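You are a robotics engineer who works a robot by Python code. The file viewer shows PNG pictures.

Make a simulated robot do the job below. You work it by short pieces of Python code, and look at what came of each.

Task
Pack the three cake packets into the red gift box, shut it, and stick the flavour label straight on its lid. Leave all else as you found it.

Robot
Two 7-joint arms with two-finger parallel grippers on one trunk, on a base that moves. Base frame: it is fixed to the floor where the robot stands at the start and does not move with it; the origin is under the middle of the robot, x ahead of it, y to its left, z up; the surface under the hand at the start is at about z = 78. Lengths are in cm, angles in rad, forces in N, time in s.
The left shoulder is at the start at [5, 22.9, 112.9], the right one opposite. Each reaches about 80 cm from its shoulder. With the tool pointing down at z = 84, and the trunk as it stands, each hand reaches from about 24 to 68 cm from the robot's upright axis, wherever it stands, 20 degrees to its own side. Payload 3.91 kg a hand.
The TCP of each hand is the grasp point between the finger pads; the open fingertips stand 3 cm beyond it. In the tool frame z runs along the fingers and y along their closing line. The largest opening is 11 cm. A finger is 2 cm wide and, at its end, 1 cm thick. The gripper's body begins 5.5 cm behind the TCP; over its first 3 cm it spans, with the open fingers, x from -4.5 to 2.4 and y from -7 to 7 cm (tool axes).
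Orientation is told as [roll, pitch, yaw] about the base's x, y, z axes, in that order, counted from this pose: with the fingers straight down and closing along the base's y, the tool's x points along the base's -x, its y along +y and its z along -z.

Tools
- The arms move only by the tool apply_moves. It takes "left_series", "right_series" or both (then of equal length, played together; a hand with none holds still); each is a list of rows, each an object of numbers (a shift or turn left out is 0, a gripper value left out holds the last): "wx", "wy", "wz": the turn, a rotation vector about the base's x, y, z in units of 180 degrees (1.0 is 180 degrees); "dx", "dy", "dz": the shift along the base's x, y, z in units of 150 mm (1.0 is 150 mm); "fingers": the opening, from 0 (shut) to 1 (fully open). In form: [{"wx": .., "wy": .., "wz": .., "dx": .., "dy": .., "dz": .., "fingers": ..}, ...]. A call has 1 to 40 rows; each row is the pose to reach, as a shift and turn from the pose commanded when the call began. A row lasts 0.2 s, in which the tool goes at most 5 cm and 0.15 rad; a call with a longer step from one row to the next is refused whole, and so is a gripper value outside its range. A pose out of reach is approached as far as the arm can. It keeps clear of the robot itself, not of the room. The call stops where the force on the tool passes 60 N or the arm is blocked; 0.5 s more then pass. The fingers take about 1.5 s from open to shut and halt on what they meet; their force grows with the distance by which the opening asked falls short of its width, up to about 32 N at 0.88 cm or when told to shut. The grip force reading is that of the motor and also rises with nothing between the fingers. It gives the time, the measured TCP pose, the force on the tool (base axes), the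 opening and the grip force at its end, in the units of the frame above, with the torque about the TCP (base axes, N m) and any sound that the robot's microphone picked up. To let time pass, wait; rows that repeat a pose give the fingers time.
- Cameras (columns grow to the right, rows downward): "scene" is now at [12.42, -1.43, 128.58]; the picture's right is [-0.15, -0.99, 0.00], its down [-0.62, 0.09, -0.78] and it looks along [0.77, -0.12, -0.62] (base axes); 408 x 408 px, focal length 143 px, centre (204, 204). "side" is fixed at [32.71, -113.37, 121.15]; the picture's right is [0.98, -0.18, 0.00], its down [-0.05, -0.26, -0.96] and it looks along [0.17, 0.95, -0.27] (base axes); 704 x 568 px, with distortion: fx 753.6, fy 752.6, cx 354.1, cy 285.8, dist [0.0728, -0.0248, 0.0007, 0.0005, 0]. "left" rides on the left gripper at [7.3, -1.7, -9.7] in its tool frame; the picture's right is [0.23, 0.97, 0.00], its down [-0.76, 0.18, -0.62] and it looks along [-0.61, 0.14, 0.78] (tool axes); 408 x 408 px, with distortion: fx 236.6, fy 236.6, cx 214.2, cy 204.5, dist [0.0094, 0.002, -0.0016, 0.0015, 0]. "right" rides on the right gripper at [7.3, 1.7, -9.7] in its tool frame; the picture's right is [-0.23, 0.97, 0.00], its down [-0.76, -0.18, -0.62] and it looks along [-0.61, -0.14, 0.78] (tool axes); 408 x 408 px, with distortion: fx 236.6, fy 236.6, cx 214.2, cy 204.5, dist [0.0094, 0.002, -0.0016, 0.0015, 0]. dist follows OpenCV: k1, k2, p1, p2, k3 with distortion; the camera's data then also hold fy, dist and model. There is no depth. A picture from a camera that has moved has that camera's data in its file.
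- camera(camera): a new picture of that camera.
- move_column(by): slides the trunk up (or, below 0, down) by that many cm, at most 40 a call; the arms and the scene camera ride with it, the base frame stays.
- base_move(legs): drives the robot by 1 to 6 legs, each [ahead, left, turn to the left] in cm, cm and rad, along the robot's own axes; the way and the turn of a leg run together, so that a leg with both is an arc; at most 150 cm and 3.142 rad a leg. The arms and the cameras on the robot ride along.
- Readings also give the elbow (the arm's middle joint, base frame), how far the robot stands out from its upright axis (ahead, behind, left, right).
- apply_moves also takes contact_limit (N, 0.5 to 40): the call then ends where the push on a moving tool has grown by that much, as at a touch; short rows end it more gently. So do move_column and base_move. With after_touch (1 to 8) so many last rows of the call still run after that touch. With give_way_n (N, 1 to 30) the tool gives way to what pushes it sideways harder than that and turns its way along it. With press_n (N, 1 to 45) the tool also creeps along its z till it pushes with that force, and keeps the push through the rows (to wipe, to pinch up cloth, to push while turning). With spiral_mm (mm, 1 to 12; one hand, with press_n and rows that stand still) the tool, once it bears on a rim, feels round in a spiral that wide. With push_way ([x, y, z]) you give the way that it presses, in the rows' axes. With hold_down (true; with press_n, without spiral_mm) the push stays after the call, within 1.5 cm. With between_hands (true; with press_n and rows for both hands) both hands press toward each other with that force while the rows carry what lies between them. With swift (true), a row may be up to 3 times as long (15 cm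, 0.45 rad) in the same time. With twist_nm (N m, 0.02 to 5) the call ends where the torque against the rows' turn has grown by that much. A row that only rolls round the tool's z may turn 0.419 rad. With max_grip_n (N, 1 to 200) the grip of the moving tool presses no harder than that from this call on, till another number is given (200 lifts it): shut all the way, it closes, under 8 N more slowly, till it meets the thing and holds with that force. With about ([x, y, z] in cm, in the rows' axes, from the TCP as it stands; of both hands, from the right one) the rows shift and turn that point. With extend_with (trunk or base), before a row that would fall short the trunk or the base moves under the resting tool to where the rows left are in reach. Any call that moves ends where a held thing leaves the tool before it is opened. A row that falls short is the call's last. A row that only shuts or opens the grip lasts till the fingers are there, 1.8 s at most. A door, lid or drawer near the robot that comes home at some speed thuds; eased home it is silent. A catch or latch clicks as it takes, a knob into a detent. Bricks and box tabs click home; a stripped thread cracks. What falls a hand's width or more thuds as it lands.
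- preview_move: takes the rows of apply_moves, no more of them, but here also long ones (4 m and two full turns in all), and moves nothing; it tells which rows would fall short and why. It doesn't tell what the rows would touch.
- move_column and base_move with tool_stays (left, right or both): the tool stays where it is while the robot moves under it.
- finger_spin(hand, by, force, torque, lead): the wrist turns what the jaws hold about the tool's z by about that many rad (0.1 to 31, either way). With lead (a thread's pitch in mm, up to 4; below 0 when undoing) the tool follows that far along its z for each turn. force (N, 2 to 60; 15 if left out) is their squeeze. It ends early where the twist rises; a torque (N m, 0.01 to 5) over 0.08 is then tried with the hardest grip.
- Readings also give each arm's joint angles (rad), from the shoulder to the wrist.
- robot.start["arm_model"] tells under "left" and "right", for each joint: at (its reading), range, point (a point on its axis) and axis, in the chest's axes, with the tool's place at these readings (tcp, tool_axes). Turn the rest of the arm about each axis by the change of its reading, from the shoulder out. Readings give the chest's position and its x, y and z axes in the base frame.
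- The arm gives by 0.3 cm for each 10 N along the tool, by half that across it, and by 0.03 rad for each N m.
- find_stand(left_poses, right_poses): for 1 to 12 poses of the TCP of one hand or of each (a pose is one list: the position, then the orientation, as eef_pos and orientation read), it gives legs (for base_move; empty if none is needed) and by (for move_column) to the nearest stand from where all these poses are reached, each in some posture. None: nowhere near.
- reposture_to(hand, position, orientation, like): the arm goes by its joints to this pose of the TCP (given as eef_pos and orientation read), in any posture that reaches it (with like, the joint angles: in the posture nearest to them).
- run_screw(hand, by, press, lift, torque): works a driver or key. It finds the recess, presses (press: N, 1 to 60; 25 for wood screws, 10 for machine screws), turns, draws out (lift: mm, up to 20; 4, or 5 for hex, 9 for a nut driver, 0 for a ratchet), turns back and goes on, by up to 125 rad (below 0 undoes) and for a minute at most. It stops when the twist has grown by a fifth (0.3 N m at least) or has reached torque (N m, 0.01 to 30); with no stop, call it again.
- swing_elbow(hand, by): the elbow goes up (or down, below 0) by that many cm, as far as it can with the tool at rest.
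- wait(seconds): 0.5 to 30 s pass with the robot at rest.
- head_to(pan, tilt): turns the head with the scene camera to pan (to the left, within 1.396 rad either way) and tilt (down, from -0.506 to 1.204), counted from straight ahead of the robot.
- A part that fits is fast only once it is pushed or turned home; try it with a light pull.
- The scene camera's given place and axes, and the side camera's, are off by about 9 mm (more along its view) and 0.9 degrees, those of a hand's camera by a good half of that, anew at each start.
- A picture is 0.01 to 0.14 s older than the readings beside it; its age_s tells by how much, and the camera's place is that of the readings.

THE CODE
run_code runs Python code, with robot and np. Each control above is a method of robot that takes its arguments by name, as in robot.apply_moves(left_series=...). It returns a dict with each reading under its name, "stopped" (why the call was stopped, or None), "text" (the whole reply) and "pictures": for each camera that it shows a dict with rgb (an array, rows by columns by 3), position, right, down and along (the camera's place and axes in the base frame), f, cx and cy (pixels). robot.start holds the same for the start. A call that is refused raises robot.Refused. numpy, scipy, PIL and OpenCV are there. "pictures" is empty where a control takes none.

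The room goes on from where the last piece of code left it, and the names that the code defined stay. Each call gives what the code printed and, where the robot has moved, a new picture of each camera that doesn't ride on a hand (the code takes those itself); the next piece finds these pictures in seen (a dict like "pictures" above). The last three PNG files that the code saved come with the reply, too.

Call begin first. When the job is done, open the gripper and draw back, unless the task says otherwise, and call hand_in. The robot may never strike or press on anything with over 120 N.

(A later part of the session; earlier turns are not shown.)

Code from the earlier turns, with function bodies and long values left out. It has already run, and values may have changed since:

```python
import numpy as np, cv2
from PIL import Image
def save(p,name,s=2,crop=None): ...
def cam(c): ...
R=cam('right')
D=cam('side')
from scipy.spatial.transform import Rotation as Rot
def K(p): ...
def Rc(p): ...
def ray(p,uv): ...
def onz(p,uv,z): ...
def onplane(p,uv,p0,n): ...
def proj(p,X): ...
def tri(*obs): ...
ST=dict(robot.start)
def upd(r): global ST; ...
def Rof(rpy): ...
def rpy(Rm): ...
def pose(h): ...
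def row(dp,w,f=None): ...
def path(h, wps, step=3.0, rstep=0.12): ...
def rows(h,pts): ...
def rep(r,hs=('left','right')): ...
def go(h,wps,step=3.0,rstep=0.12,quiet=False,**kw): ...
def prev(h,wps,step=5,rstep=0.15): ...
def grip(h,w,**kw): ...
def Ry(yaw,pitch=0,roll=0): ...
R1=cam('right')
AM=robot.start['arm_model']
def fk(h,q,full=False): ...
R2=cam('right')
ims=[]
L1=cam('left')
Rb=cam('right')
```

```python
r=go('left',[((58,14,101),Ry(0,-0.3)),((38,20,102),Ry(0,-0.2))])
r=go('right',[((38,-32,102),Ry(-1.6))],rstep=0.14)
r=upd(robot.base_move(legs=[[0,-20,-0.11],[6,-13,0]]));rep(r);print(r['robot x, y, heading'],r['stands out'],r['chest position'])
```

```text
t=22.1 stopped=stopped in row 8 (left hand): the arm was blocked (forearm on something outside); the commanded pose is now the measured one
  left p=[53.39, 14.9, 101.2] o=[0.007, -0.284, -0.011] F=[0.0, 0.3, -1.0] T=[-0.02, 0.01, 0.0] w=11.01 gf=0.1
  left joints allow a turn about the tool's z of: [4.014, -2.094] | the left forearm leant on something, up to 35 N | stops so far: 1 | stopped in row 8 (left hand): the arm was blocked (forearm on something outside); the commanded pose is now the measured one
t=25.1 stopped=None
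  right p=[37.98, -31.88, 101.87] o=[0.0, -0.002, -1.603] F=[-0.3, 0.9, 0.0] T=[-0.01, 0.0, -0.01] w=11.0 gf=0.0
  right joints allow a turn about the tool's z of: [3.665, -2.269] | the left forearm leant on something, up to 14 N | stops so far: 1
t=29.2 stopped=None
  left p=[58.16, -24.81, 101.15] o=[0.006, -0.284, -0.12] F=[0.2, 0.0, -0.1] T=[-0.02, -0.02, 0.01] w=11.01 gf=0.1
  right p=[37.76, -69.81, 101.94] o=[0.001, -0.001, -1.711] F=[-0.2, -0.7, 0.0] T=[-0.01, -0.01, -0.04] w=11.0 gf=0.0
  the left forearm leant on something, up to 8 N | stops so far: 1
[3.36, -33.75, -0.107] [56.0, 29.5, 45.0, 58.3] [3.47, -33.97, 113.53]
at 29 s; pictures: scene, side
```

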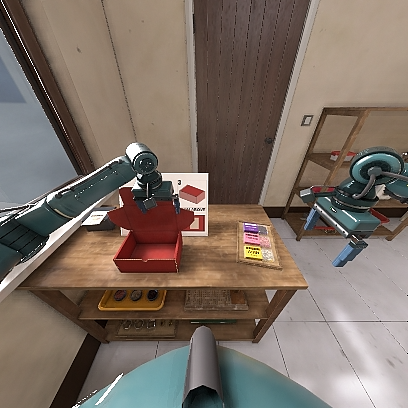

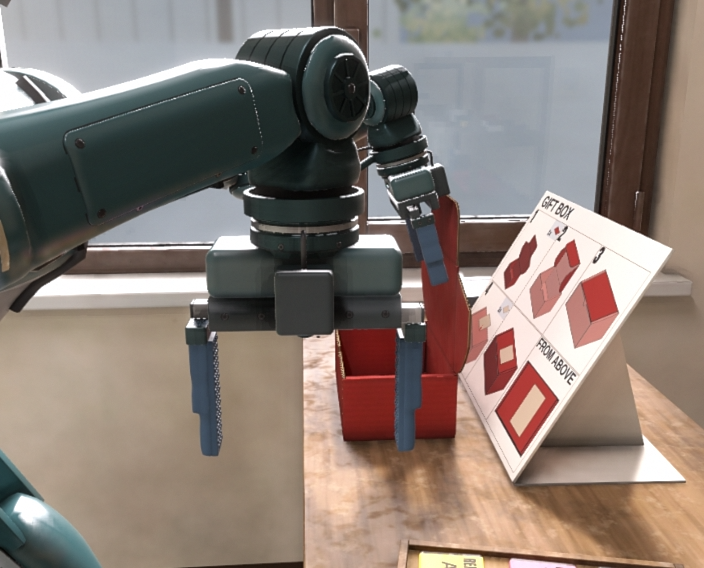

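```python
_go=go
class Stop(Exception): pass
def go(h,wps,step=3.0,rstep=0.12,quiet=False,ok=False,**kw):
    r=_go(h,wps,step,rstep,quiet,**kw)
    if not ok and (r['stopped'] or 'out of reach' in r['text'] or 'leant' in r['text']):
        if quiet: rep(r,(h,))
        raise Stop('stopped')
    return r
print(ST['left_elbow'],ST['left_joint angles'])
r=go('left',[((50,-22,102),),((42,-8,102),Ry(-0.11,-0.3))])
print(ST['left_elbow'],ST['left_joint angles'])
r=go('right',[((54,-60,95),Ry(-1.85))])
R3=cam('right');save(R3,'r.png',2.5)
```

```text
[39.02, 0.07, 108.34] [1.351, 0.559, -1.077, 1.66, 1.157, -1.801, 0.935]
t=31.4 stopped=None
  left p=[41.96, -8.02, 102.15] o=[-0.001, -0.298, -0.113] F=[1.0, -0.3, -0.8] T=[-0.01, -0.03, -0.02] w=11.01 gf=0.0
  left joints allow a turn about the tool's z of: [3.84, -1.92] | stops so far: 1
[21.31, 17.57, 112.92] [1.368, 1.401, -1.061, 2.363, 1.524, -1.637, 0.935]
t=33.3 stopped=None
  right p=[54.02, -60.15, 95.2] o=[-0.001, -0.006, -1.845] F=[-0.6, -0.5, 0.9] T=[0.01, -0.02, 0.0] w=11.0 gf=0.0
  right joints allow a turn about the tool's z of: [3.665, -2.269] | stops so far: 1
at 33 s; pictures: scene, side, r.png
```

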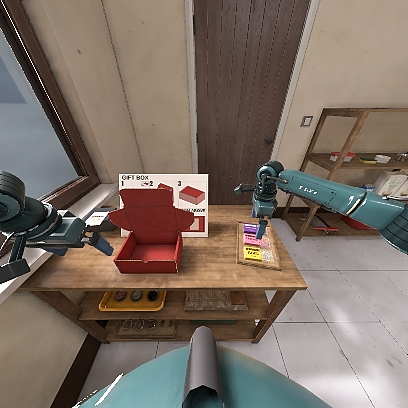

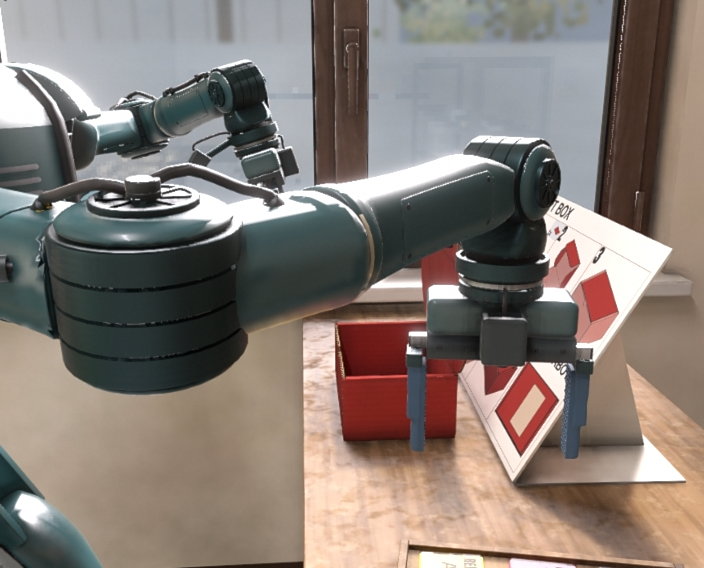

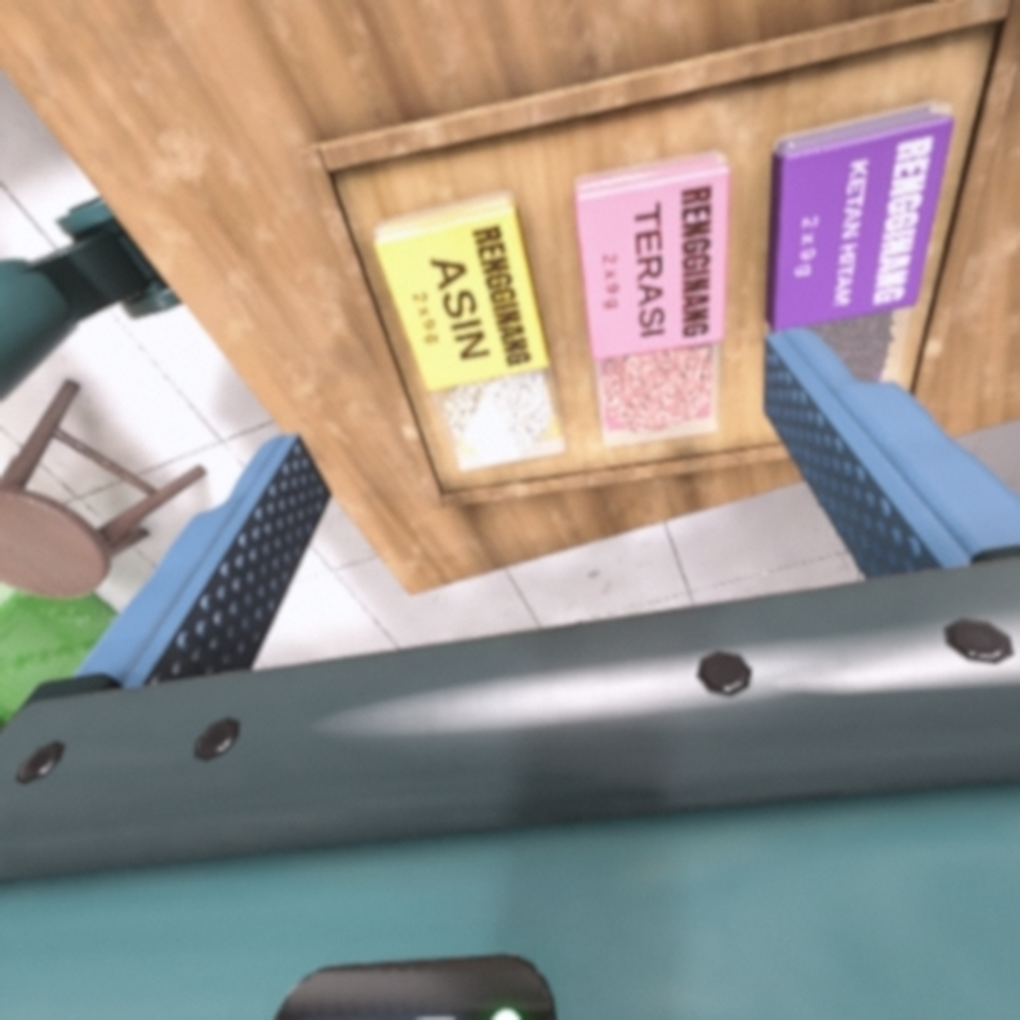

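```python
def s25(u): return (u[0]/2.5-0.3,u[1]/2.5-0.3)
P={'ya':[(R3,(427,392)),(R2,(391,332)),(R1,(281,263))],
'yb':[(R3,(550,367)),(R2,(501,359)),(R1,(304,370))],
'yc':[(R3,(378,243)),(R2,(411,188)),(R1,(412,263))],
'yd':[(R3,(516,207)),(R2,(533,222)),(R1,(424,370))],
'pa':[(R3,(595,358)),(R2,(535,373)),(R1,(316,402))],
'pb':[(R3,(722,340)),(R2,(635,401)),(R1,(335,484))],
'pc':[(R3,(577,191)),(R2,(585,245))],
'pd':[(R3,(728,167)),(R2,(692,280))],
'ua':[(R3,(770,333)),(R2,(671,413)),(R1,(338,507))],
'uc':[(R3,(777,158)),(R2,(725,299))],
'ye':[(R3,(459,469)),(R2,(383,408)),(R1,(195,263))],
'yf':[(R3,(565,451)),(R2,(478,430)),(R1,(222,368))],
't2':[(R3,(310,150)),(R2,(390,76)),(R1,(481,216))],
't3':[(R3,(1010,-3)),(R2,(887,272)),(R1,(485,578))]}
for k,v in P.items(): print(k,tri(*[(p,s25(u)) for p,u in v]))
r=go('right',[((58,-64,91),Ry(-0.32))])
R4=cam('right');save(R4,'r.png',2.5)
```

```text
ya (array([ 47.27, -62.18,  80.61]), [0.2, 0.21, 0.06])
yb (array([ 52.62, -63.9 ,  80.41]), [0.2, 0.1, 0.22])
yc (array([ 49.13, -56.08,  80.25]), [0.12, 0.09, 0.06])
yd (array([ 54.43, -57.54,  80.51]), [0.13, 0.08, 0.19])
pa (array([ 54.49, -64.43,  80.5 ]), [0.19, 0.17, 0.02])
pb (array([ 59.6 , -65.81,  81.21]), [0.06, 0.08, 0.02])
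pc (array([ 56.69, -57.89,  82.02]), [0.15, 0.15])
pd (array([ 61.73, -59.92,  80.75]), [0.01, 0.01])
ua (array([ 61.55, -66.74,  80.81]), [0.15, 0.18, 0.04])
uc (array([ 62.6 , -59.76,  83.51]), [0.09, 0.09])
ye (array([ 46.11, -66.46,  80.38]), [0.15, 0.23, 0.08])
yf (array([ 51.2 , -68.07,  80.5 ]), [0.18, 0.1, 0.25])
t2 (array([ 48.42, -52.36,  78.54]), [0.11, 0.13, 0.06])
t3 (array([ 70.79, -59.9 ,  80.25]), [0.04, 0.12, 0.11])
t=36.4 stopped=None
  right p=[57.93, -63.89, 90.71] o=[0.001, 0.005, -0.32] F=[-0.2, 0.3, -0.4] T=[-0.01, 0.02, 0.0] w=11.0 gf=0.1
  right joints allow a turn about the tool's z of: [5.411, -0.524] | stops so far: 1
at 36 s; pictures: scene, side, r.png
```

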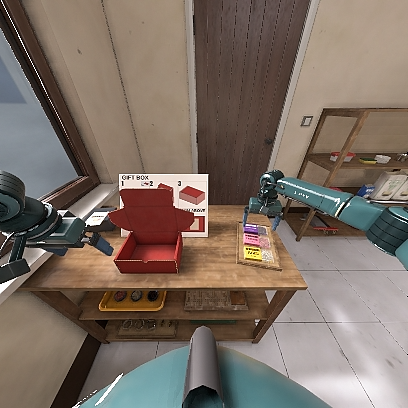

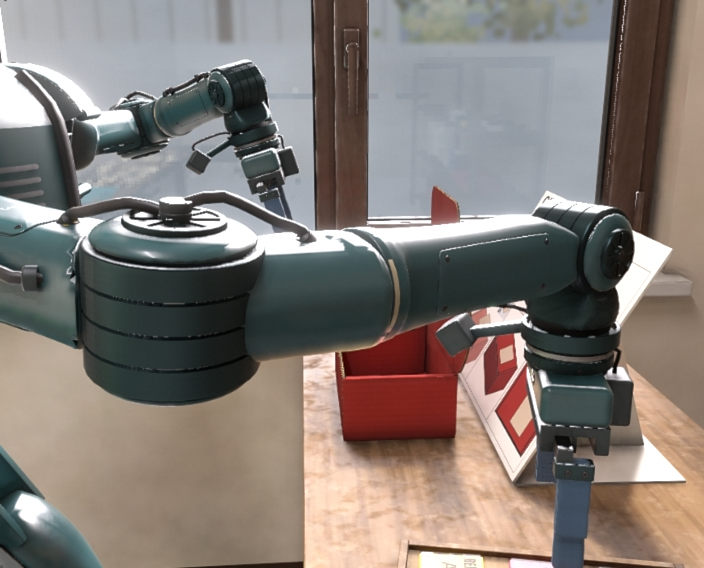

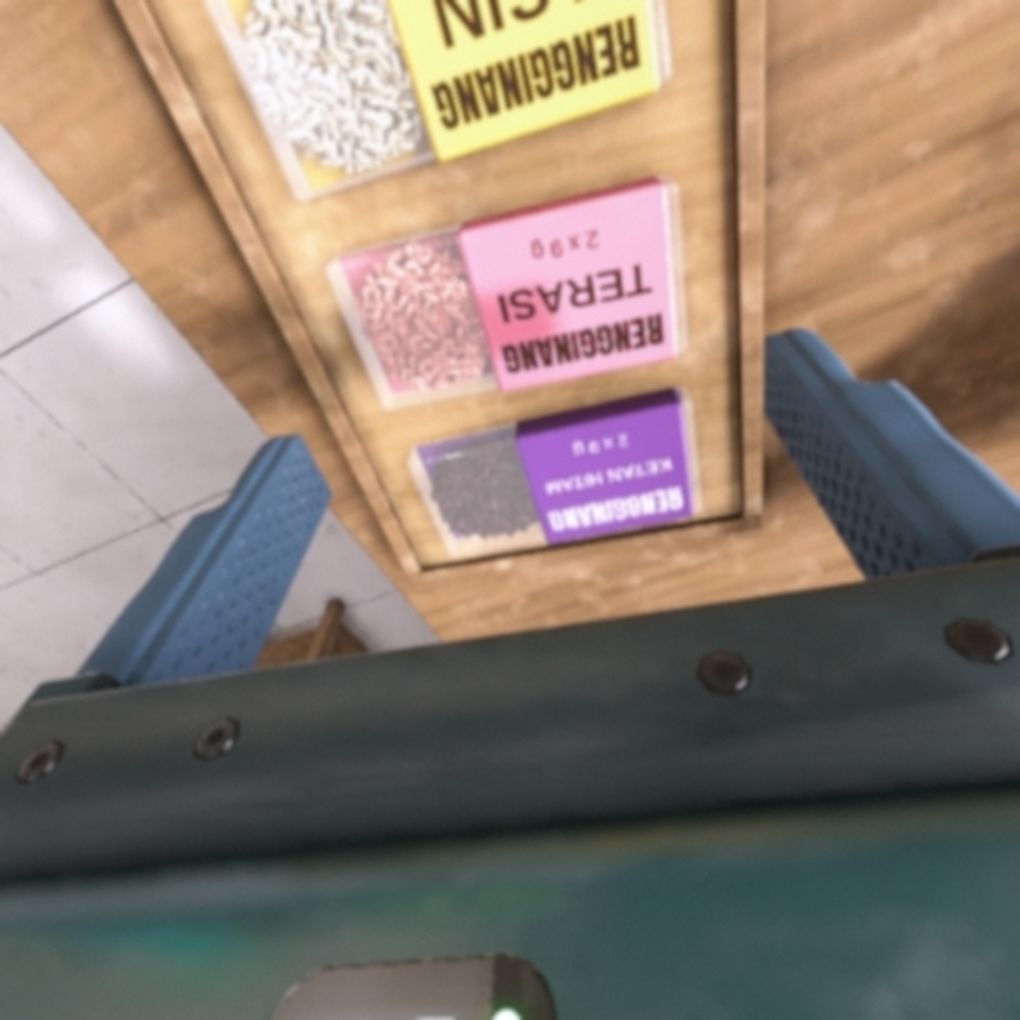

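```python
CAMT={'left':dict(p=[7.3,-1.7,-9.7]),'right':dict(p=[7.3,1.7,-9.7])}
p0,Rt=pose('right')
Rm_r=(Rc(R4)@Rt); tm_r=Rt.T@(R4['position']-p0); print(Rm_r,tm_r)
for y in(-5.5,5.5):
    for x in (1,-1): print(x,y,(proj(R4,p0+Rt@np.array([x,y,3]))+0.3)*2.5)
def ortho(p,x0,x1,y0,y1,z,res=0.05):
    xs=np.arange(x1,x0,-res);ys=np.arange(y1,y0,-res)
    X,Y=np.meshgrid(xs,ys,indexing='ij');Pw=np.stack([X,Y,np.full_like(X,z)],-1).reshape(-1,3)
    c=(Pw-np.array(p['position']))@Rc(p).T
    uv=proj(p,Pw); uv[c[:,2]<1]=-10
    uv=uv.reshape(X.shape+(2,)).astype(np.float32)
    return cv2.remap(p['rgb'],uv[...,0],uv[...,1],cv2.INTER_CUBIC),uv
ims=[ortho(p,42,74,-78,-50,80.4,0.06)[0] for p in (R1,R2,R3,R4)]
save(np.vstack([np.hstack(ims[:2]),np.hstack(ims[2:])]),'o.png',1)
```

```text
[[-0.23  0.97  0.  ]
 [-0.76 -0.18 -0.62]
 [-0.61 -0.15  0.78]] [ 7.05  1.77 -9.79]
1 -5.5 [[309.16 427.4 ]]
-1 -5.5 [[343.58 490.45]]
1 5.5 [[765.48 328.65]]
-1 5.5 [[764.74 407.41]]
at 36 s; pictures: o.png
```

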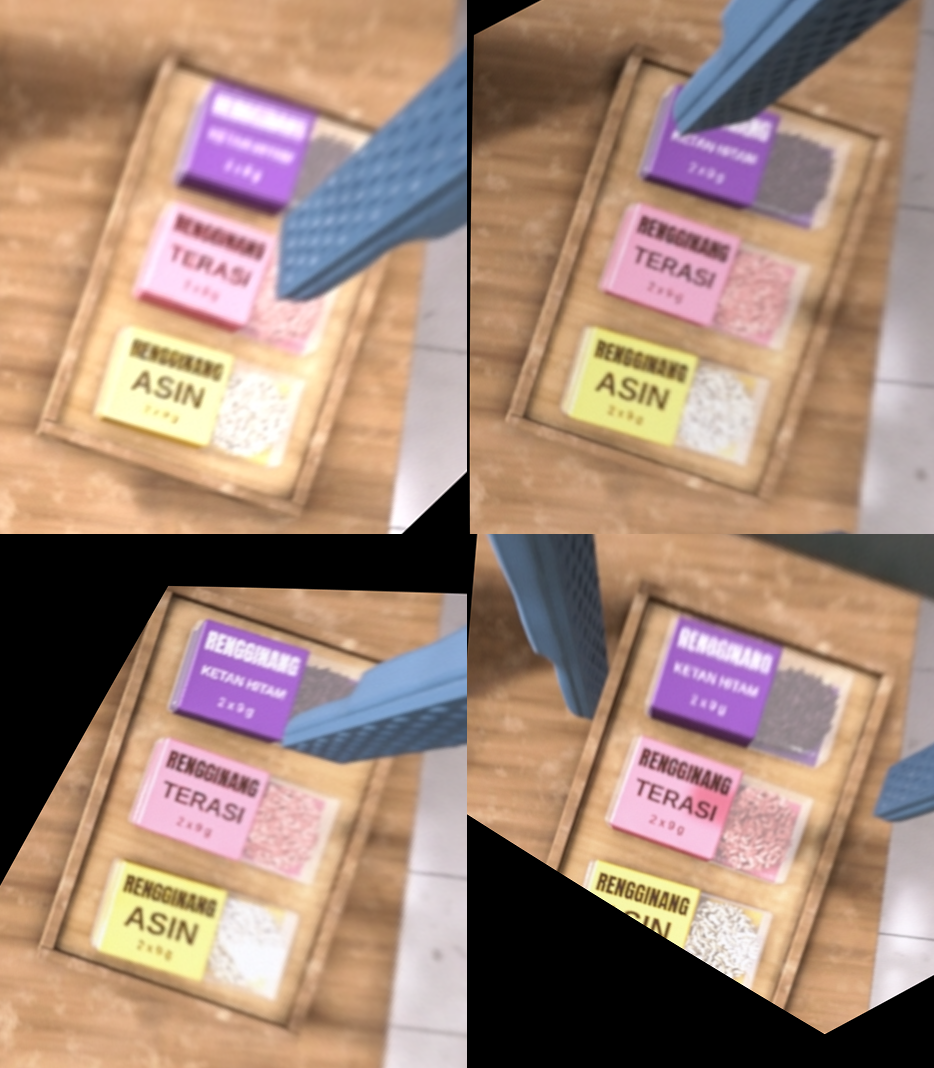

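```python
def snap(h):
    r=upd(robot.camera(camera=h)) if False else robot.camera(camera=h)
    p=dict(r['pictures'][h]); 
    return p
r=robot.camera(camera='right'); print(r['text'])
go('left',[((40,0,102),Ry(-0.11,-0.3))])
go('right',[((52,-52,100),Ry(-0.2)),((46,-30,104),Ry(0.15,-0.45))])
upd(robot.wait(seconds=0.5))
B1=cam('right');save(B1,'b1.png',2.5);print(ST['right_joint angles'])
```

```text
taken
t=37.4 stopped=None
  left p=[40.09, 0.02, 102.0] o=[-0.001, -0.298, -0.113] F=[0.4, 0.8, -0.4] T=[0.0, 0.05, -0.01] w=11.01 gf=0.2
  left joints allow a turn about the tool's z of: [3.491, -2.269] | stops so far: 1
t=40.6 stopped=None
  right p=[45.92, -29.85, 104.31] o=[-0.001, -0.449, 0.146] F=[-0.5, -0.6, 0.2] T=[0.02, 0.03, 0.02] w=11.0 gf=0.1
  right joints allow a turn about the tool's z of: [4.887, -1.222] | stops so far: 1
[1.693, 0.072, -1.45, 1.759, -1.871, 1.609, -1.728]
at 41 s; pictures: scene, side, b1.png
```

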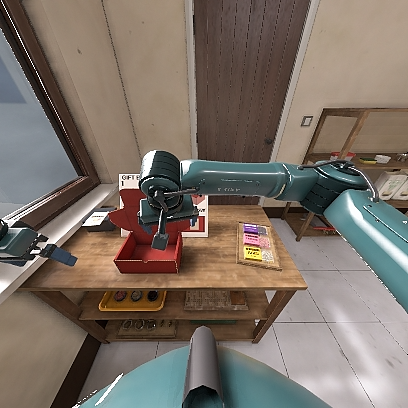

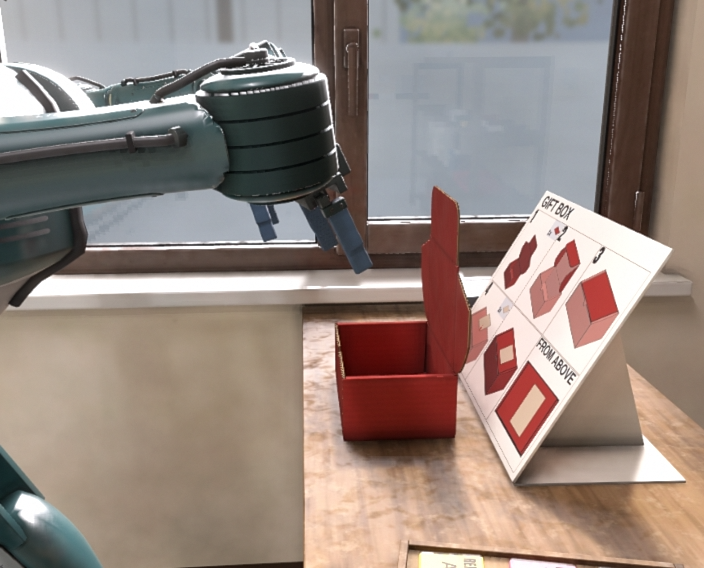

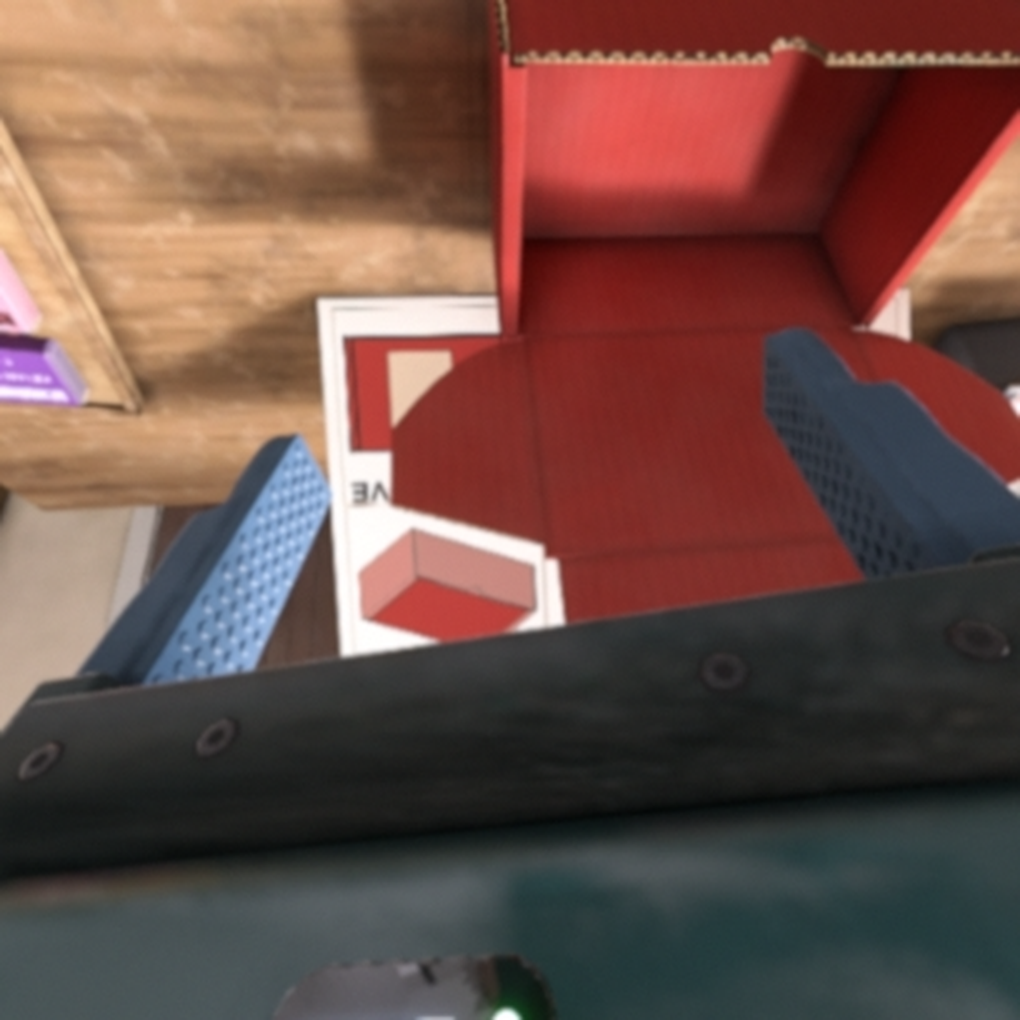

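```python
go('right',[((50,-30,101),Ry(0.3,-0.95))]);upd(robot.wait(seconds=0.5))
B2=cam('right');save(B2,'b2.png',2.5);print(ST['right_joint angles'])
go('right',[((53,-24,99),Ry(0.1,-0.15))]);upd(robot.wait(seconds=0.5))
B3=cam('right');save(B3,'b3.png',2.5);print(ST['right_joint angles'])
go('right',[((50,-38,98),Ry(0.2,-0.3,0.5))]);upd(robot.wait(seconds=0.5))
B4=cam('right');save(B4,'b4.png',2.5);print(ST['right_joint angles'])
```

```text
t=42.4 stopped=None
  right p=[50.14, -30.12, 100.84] o=[-0.014, -0.95, 0.316] F=[0.3, 0.6, 0.2] T=[-0.03, 0.0, -0.03] w=11.0 gf=0.0
  right joints allow a turn about the tool's z of: [5.061, -2.443] | stops so far: 1
[1.621, 0.187, -1.682, 1.965, -2.524, 1.34, -1.604]
t=45.0 stopped=None
  right p=[52.88, -24.02, 98.84] o=[-0.002, -0.151, 0.098] F=[-0.6, -0.6, -0.4] T=[0.0, 0.01, 0.01] w=11.0 gf=0.0
  right joints allow a turn about the tool's z of: [5.236, -0.873] | stops so far: 1
[1.609, -0.257, -1.491, 1.009, -1.71, 1.578, -2.086]
t=47.0 stopped=None
  right p=[50.03, -37.87, 97.93] o=[0.503, -0.302, 0.203] F=[-0.1, 0.1, -1.3] T=[0.04, 0.0, 0.04] w=11.0 gf=0.2
  right joints allow a turn about the tool's z of: [5.585, -0.524] | stops so far: 1
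[1.351, 0.494, -1.299, 1.747, -1.632, 1.199, -2.328]
at 47 s; pictures: scene, side, b2.png, b3.png, b4.png
```

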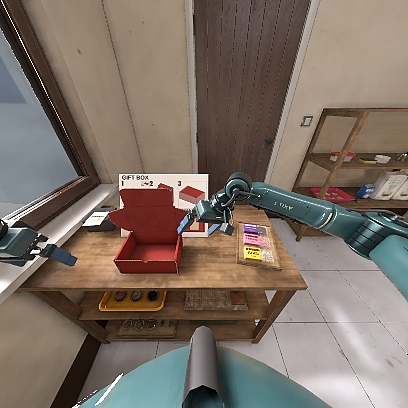

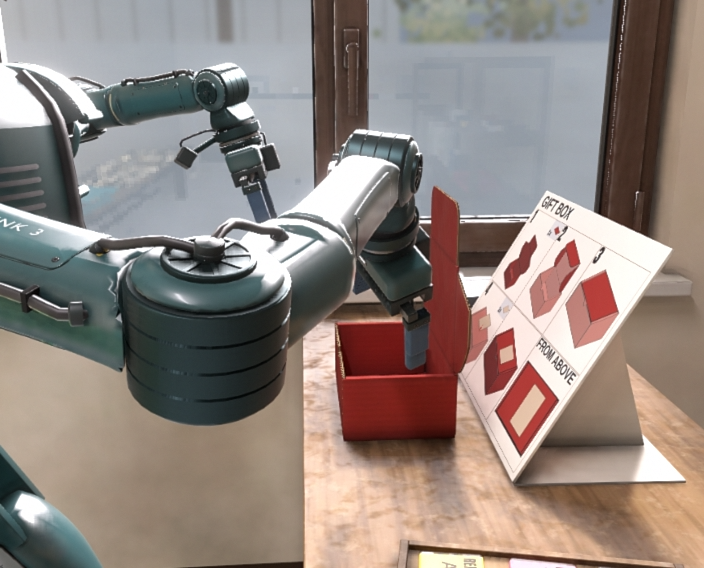

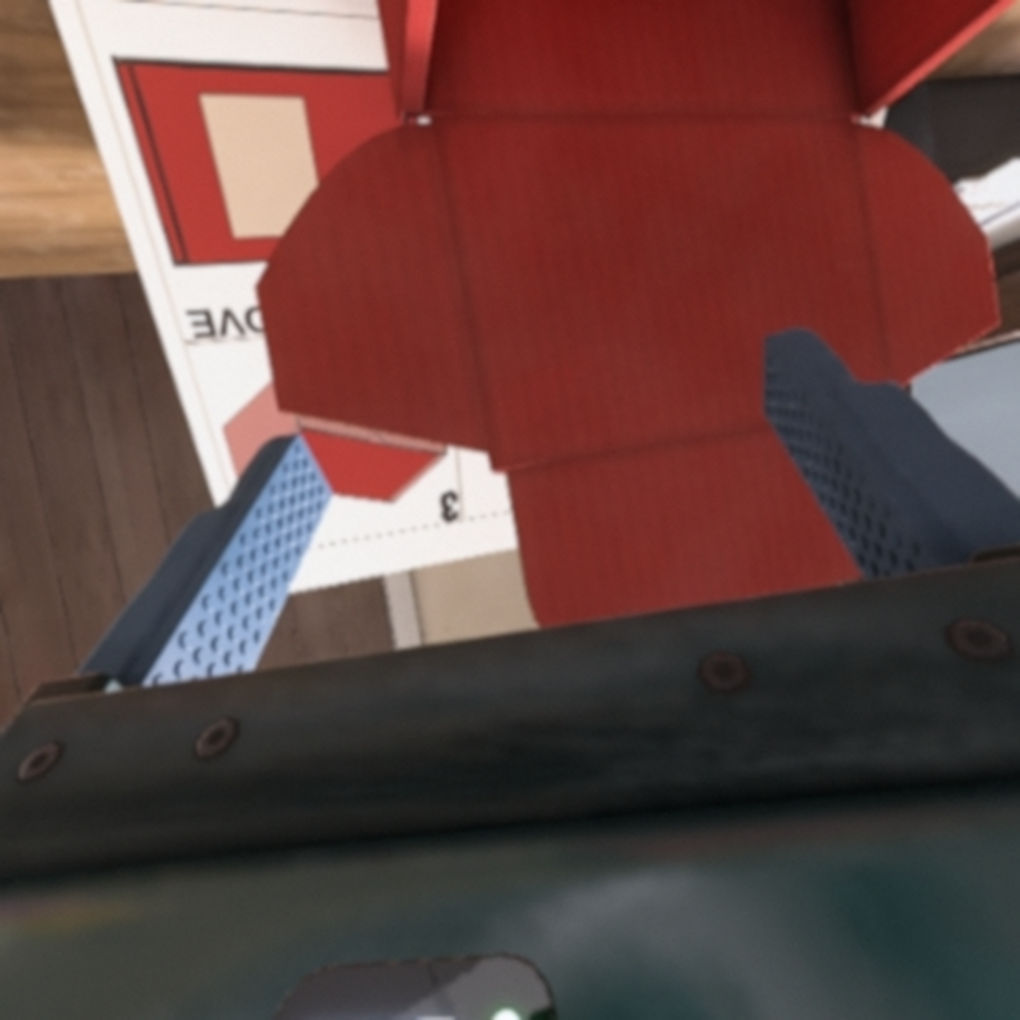

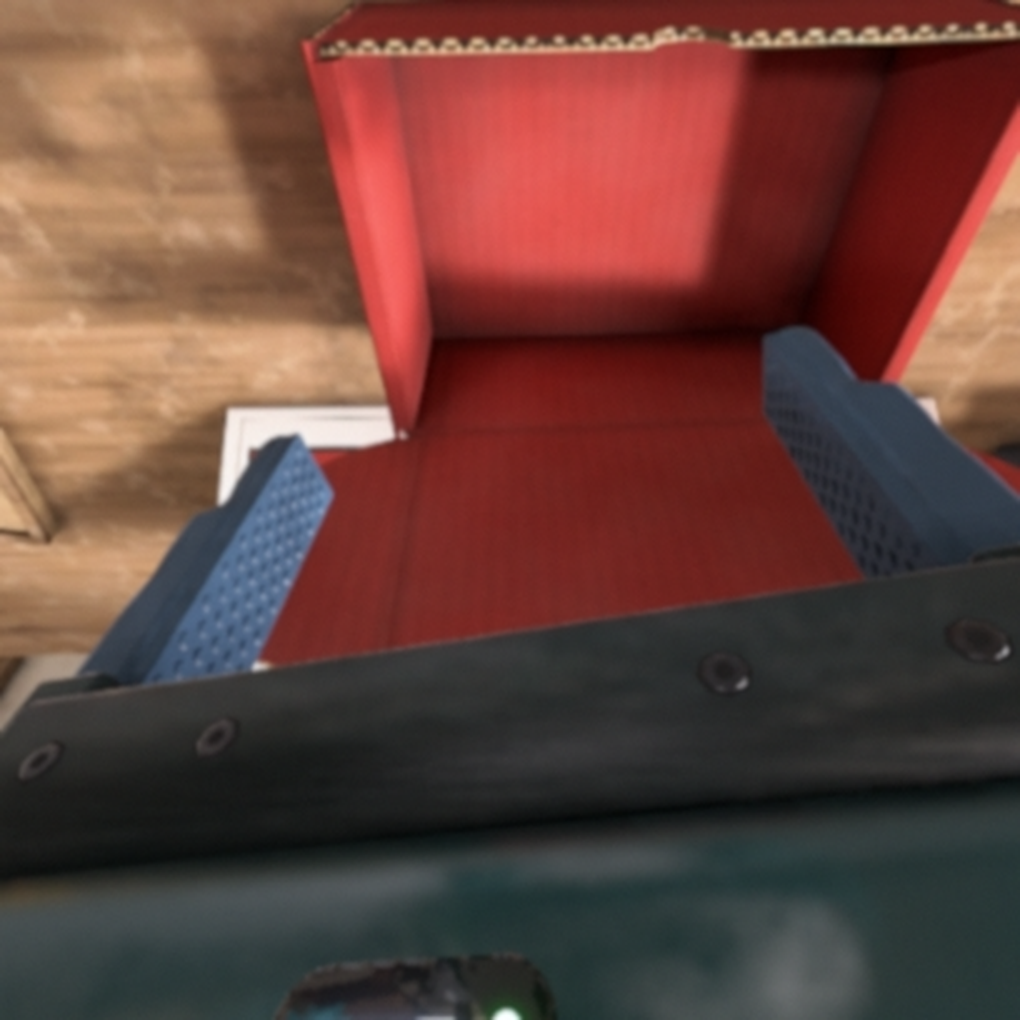

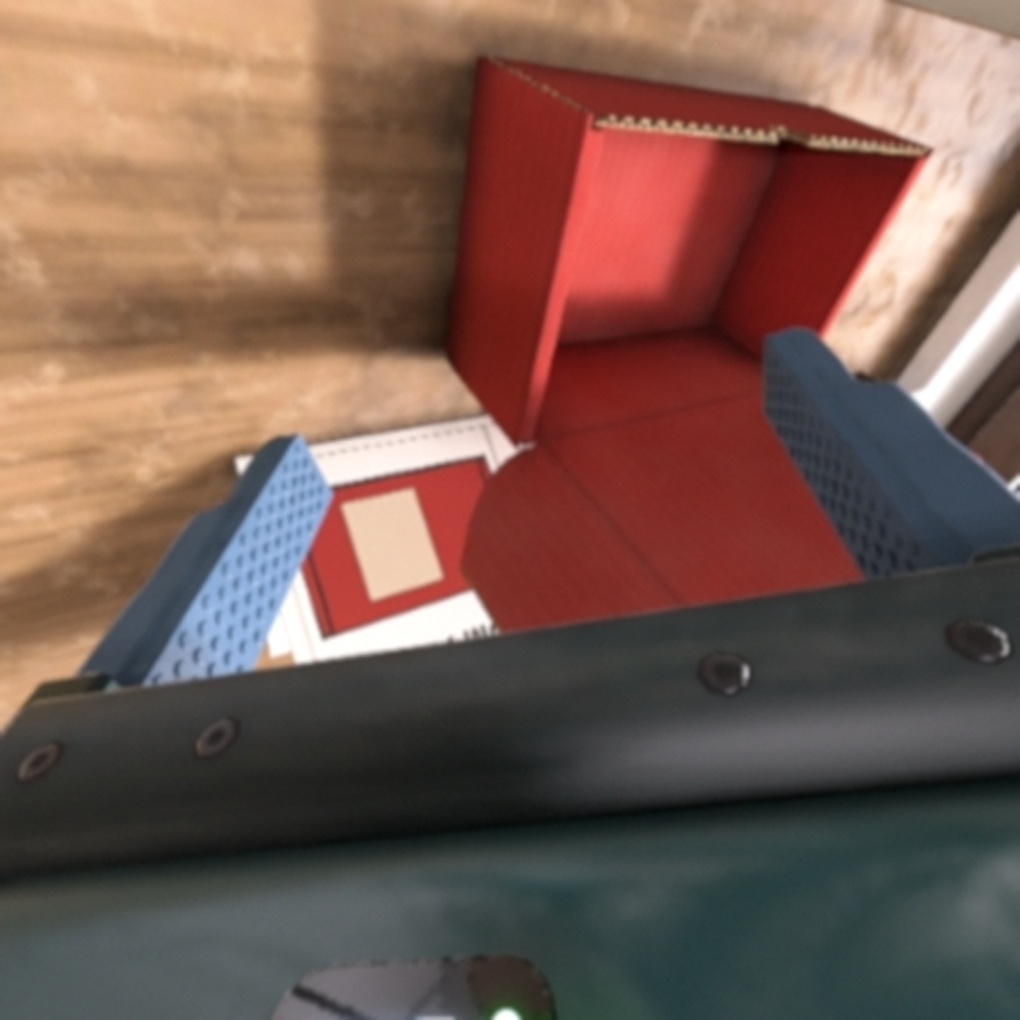

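```python
from scipy.optimize import least_squares
def s2(u): return (u[0]/2-0.25,u[1]/2-0.25)
OB={'FRt':[(B3,(302,41)),(B4,(587,113)),(R,(237*1.25,170*1.25)),(D,(344.3,378))],
'FRb':[(B3,(355,2)),(B4,(480,57)),(R,(278*1.25,141*1.25)),(D,(343.7,440))],
'FLt':[(B4,(932,149)),(R,(664*1.25,113*1.25)),(D,(335.7,323.7))],
'FLb':[(B4,(816,105)),(R,(615*1.25,99*1.25))],
'BRt':[(B1,(501,335)),(B2,(402,116)),(B3,(395,432)),(B4,(515,444)),(D,(457.7,374.6))],
'BRb':[(B4,(446,352)),(D,(455.1,437.4))],
'BLt':[(B1,(868,325)),(B2,(868,116)),(D,(427.1,321.7))],
'cardBR':[(B1,(317,298)),(B3,(227,408)),(B4,(235,457)),(R1,(706,424)),(D,(514,481))],
'c1':[(B1,(345,339)),(B2,(114,59)),(R1,(741,457)),(D,(440+283/3.5,180+967/3.5))],
'c2':[(B1,(352,451)),(B2,(175,264)),(B4,(325,638)),(R1,(767,580)),(D,(440+415/3.5,180+770/3.5))],
'l1':[(B1,(388,352)),(B2,(200,94)),(B4,(341,503)),(D,(440+277/3.5,180+898/3.5))],
'l2':[(B1,(451,351)),(B2,(304,97)),(B4,(413,488)),(D,(440+245/3.5,180+848/3.5))],
'l3':[(B2,(234,238)),(B4,(372,602)),(D,(440+370/3.5,180+762/3.5))],
'w1':[(B1,(391,432)),(B2,(257,288)),(B4,(462,570))],
'w2':[(B1,(392,505)),(B2,(279,410)),(D,(310+560/3.5,170+487/3.5))],
'lidR':[(B1,(546,558)),(B2,(493,470)),(D,(310+520/3.5,170+338/3.5))],
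'inBR':[(B1,(524,238)),(B3,(434,338))],
'inBL':[(B1,(820,234)),(B4,(714,326)),(B3,(806,328))],
'ya':P['ya'],'yb':P['yb']+[(R4,(441,162))],'yd':P['yd']+[(R4,(660,89))],'pa':P['pa']+[(R4,(459,232))],'pb':P['pb']+[(R4,(503,392))],'ua':P['ua']+[(R4,(517,436))],'yf':P['yf']+[(R4,(302,201))],'ye':P['ye'],'yc':P['yc']}
def corr(p,x):
    q=dict(p);Rr=Rc(p);q['position']=np.array(p['position'])+Rr.T@x[:3]
    Rn=Rot.from_rotvec(x[3:6]).as_matrix()@Rr;q['right'],q['down'],q['along']=Rn;return q
names=list(OB)
def uvof(p,u): return (u[0]-0.36,u[1]-0.36) if p is D else s25(u)
X0=np.array([tri(*[(p,uvof(p,u)) for p,u in OB[n]])[0] for n in names])
def res(x):
    cr,cd=x[:6],x[6:12];X=x[12:].reshape(-1,3);o=[]
    for n,Xn in zip(names,X):
        for p,u in OB[n]: o+=list(proj(corr(p,cd if p is D else cr),Xn)[0]-np.array(uvof(p,u)))
    o+=list(cr[:3]/0.3)+list(cr[3:]/0.006)+list(cd[:3]/0.7)+list(cd[3:]/0.01)
    return np.array(o)
sol=least_squares(res,np.r_[np.zeros(12),X0.ravel()],loss='soft_l1')
CR,CD=sol.x[:6],sol.x[6:12]
np.set_printoptions(precision=3,suppress=True)
print(CR,CD,np.sqrt(np.mean(res(sol.x)**2)))
PT=dict(zip(names,sol.x[12:].reshape(-1,3)))
for n in names: print(n,PT[n].round(2))
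for y in(-5.5,5.5):
    for x in (1,-1): print(x,y,(proj(corr(R4,CR),p0+Rt@np.array([x,y,3]))+0.3)*2.5)
```

```text
[ 0.392  0.089  0.145 -0.009  0.004  0.01 ] [-0.181  0.055  0.311 -0.004 -0.003  0.001] 0.6501513476814206
FRt [ 46.65 -29.13  86.13]
FRb [ 46.68 -29.07  78.05]
FLt [49.17 -7.39 85.95]
FLb [49.17 -7.55 78.39]
BRt [ 60.38 -30.64  86.2 ]
BRb [ 60.4  -30.58  77.81]
BLt [62.68 -9.47 86.23]
cardBR [ 63.19 -42.73  78.43]
c1 [ 64.61 -41.31  80.63]
c2 [ 68.33 -41.75  87.24]
l1 [ 65.43 -38.57  81.56]
l2 [ 66.05 -34.44  81.45]
l3 [ 68.15 -38.94  86.34]
w1 [ 59.88 -36.54  92.12]
w2 [ 59.68 -36.47  96.39]
lidR [ 60.53 -29.46  99.56]
inBR [ 58.77 -28.92  80.82]
inBL [62.45 -9.8  78.54]
ya [ 47.33 -62.33  80.02]
yb [ 52.81 -63.84  80.07]
yd [ 54.6  -57.52  79.96]
pa [ 54.69 -64.51  79.95]
pb [ 59.93 -66.14  80.36]
ua [ 61.77 -66.76  80.39]
yf [ 51.42 -68.17  80.01]
ye [ 46.19 -66.67  79.81]
yc [ 49.18 -56.12  79.7 ]
1 -5.5 [[294.708 425.986]]
-1 -5.5 [[329.856 490.132]]
1 5.5 [[753.78 330.38]]
-1 5.5 [[753.818 410.2  ]]
at 47 s; pictures: none, as the robot has not moved
```

```python
CL=np.zeros(6)
def camc(c):
    p=cam(c); return corr(p,{'right':CR,'left':CL,'side':CD,'scene':np.zeros(6)}[c])
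PK={'y':((50.35,-62.1),-0.265),'p':((57.5,-64.5),-0.31),'u':((64.6,-66.9),-0.31)}
c,yw=PK['y']
go('right',[((50,-52,98),Ry(-0.5)),((c[0],c[1],92),Ry(yw-np.pi/2),6.8),((c[0],c[1],85),None,6.8)])
upd(robot.wait(seconds=0.5))
H1=camc('right')
def draw(p,segs,name,s=2.5,crop=None,col=(0,255,0)):
    a=np.array(Image.fromarray(p['rgb']).resize((int(p['rgb'].shape[1]*s),int(p['rgb'].shape[0]*s)),Image.LANCZOS))
    for sg in segs:
        uv=(proj(p,np.array(sg,float))+0.5)*s-0.5
        if np.abs(uv).max()<1e5: cv2.polylines(a,[np.round(uv*8).astype(np.int32)],False,col,1,cv2.LINE_AA,3)
    if crop is not None:
        x0,y0,x1,y1=[int(k*s) for k in crop];a=a[y0:y1,x0:x1]
    if name: Image.fromarray(a).save(name)
    return a
def rect(c,yw,lx,ly,z):
    e=np.array([np.cos(yw),np.sin(yw)]);n=np.array([-e[1],e[0]])
    return [np.r_[np.array(c)+e*i*lx/2+n*j*ly/2,z] for i,j in[(1,1),(1,-1),(-1,-1),(-1,1),(1,1)]]
draw(H1,[rect(c,yw,5.5,11.2,80.1) for c,yw in PK.values()],'r.png')
ims=[ortho(corr(p,CR),42,74,-78,-50,80.1,0.06)[0] for p in (R3,R4)]
save(np.hstack(ims),'o.png',1)
```

```text
t=52.6 stopped=None
  right p=[50.24, -62.1, 85.15] o=[0.001, 0.001, -1.838] F=[0.2, 0.0, 0.1] T=[-0.03, -0.01, 0.01] w=6.79 gf=0.2
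  right joints allow a turn about the tool's z of: [3.665, -2.443] | stops so far: 1
at 53 s; pictures: scene, side, r.png, o.png
```

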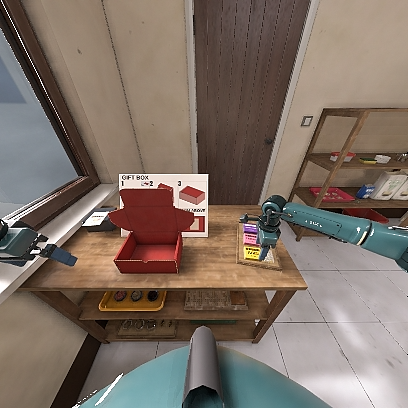

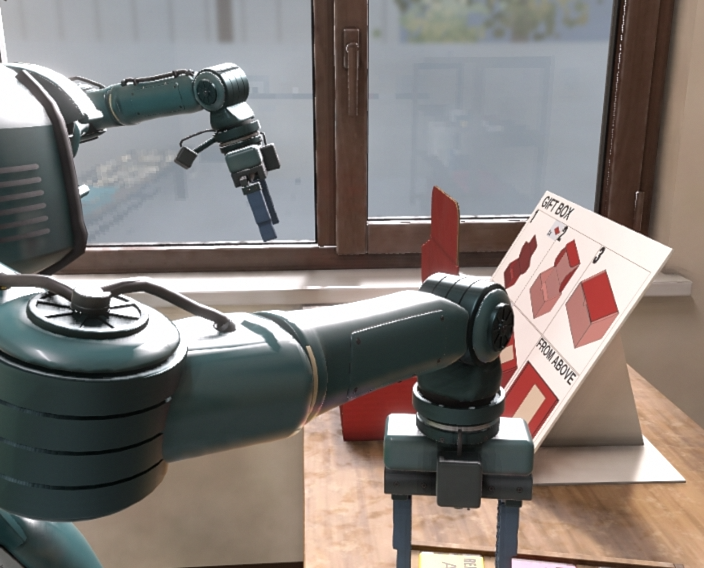

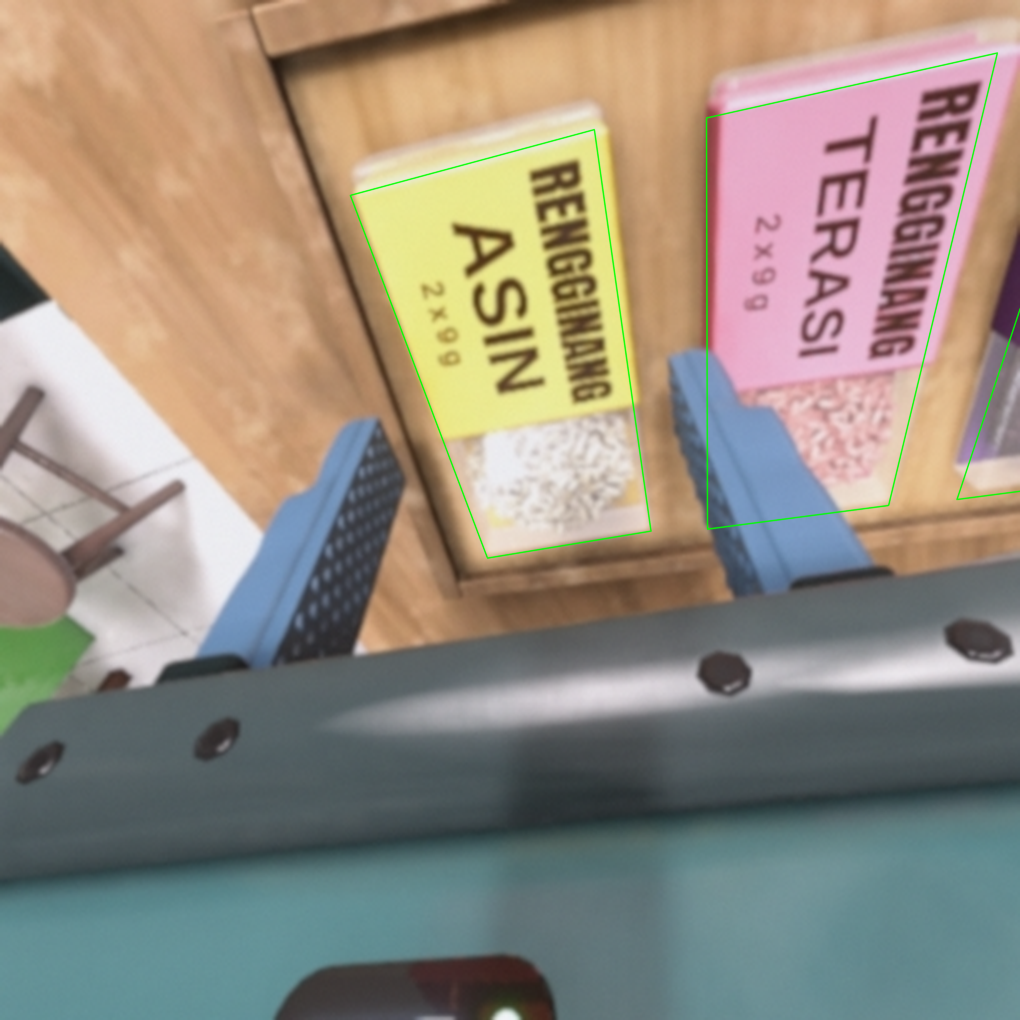

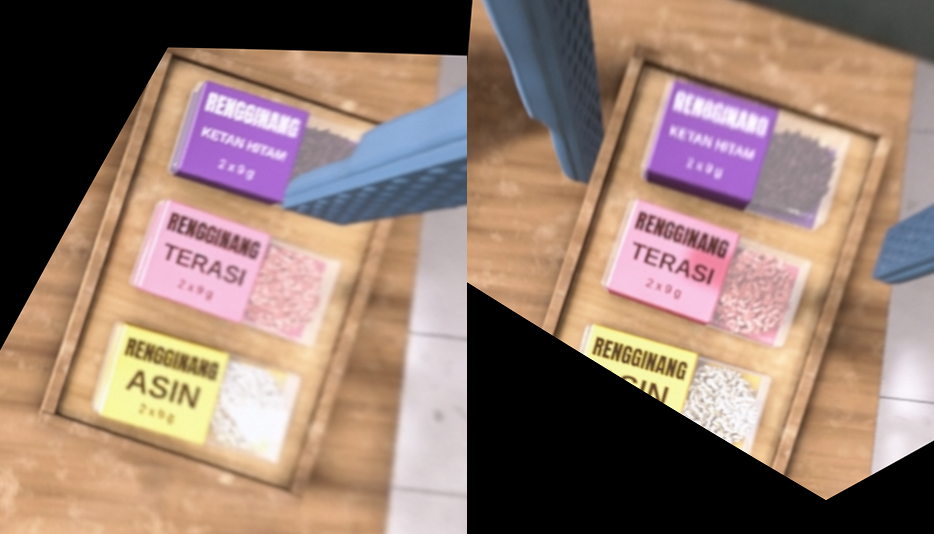

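```python
PK={'y':((50.45,-62.05),-0.265),'p':((57.75,-64.4),-0.31),'u':((64.85,-66.8),-0.31)}
c,yw=PK['y']
go('right',[((c[0],c[1],84),Ry(yw-np.pi/2),6.7)])
r=go('right',[((c[0],c[1],81.0),)],step=0.25,contact_limit=3,ok=True)
```

```text
t=53.9 stopped=None
  right p=[50.55, -62.05, 83.97] o=[0.001, -0.001, -1.838] F=[-0.6, -0.3, -0.7] T=[0.0, -0.01, -0.03] w=6.7 gf=0.1
  right joints allow a turn about the tool's z of: [3.665, -2.269] | stops so far: 1
t=55.9 stopped=stopped in row 8 (right hand): the force on the tool changed by as much as was asked; the commanded pose now lies on the row's line, as far along as the tool got
  right p=[50.49, -62.09, 82.72] o=[0.0, -0.001, -1.838] F=[0.3, 0.0, 1.2] T=[0.0, 0.01, 0.0] w=6.7 gf=0.1
  right joints allow a turn about the tool's z of: [3.665, -2.269] | stops so far: 1 | stopped in row 8 (right hand): the force on the tool changed by as much as was asked; the commanded pose now lies on the row's line, as far along as the tool got
at 56 s; pictures: scene, side
```

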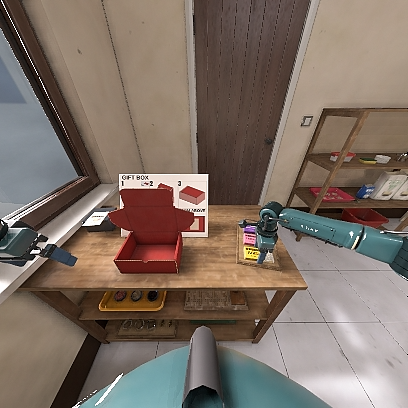

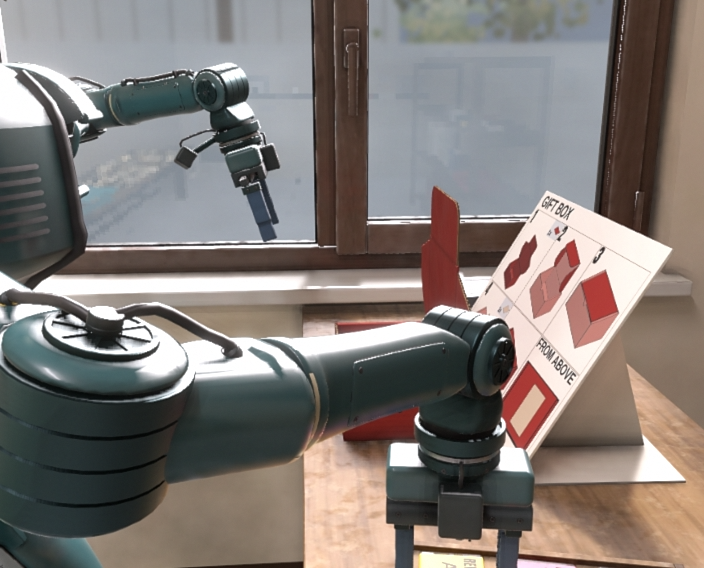

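```python
r=upd(robot.wait(seconds=1));rep(r,('right',))
H1=camc('right')
draw(H1,[rect(c,yw,5.5,11.2,80.1) for c,yw in PK.values()],'r.png')
save(cam('side'),'d.png',4,(370,500,560,568))
```

```text
t=56.9 stopped=None
  right p=[50.5, -62.1, 82.72] o=[0.001, -0.001, -1.838] F=[0.6, 1.2, 0.0] T=[0.02, 0.04, 0.0] w=6.7 gf=0.1
  stops so far: 1
at 57 s; pictures: scene, side, r.png, d.png
```

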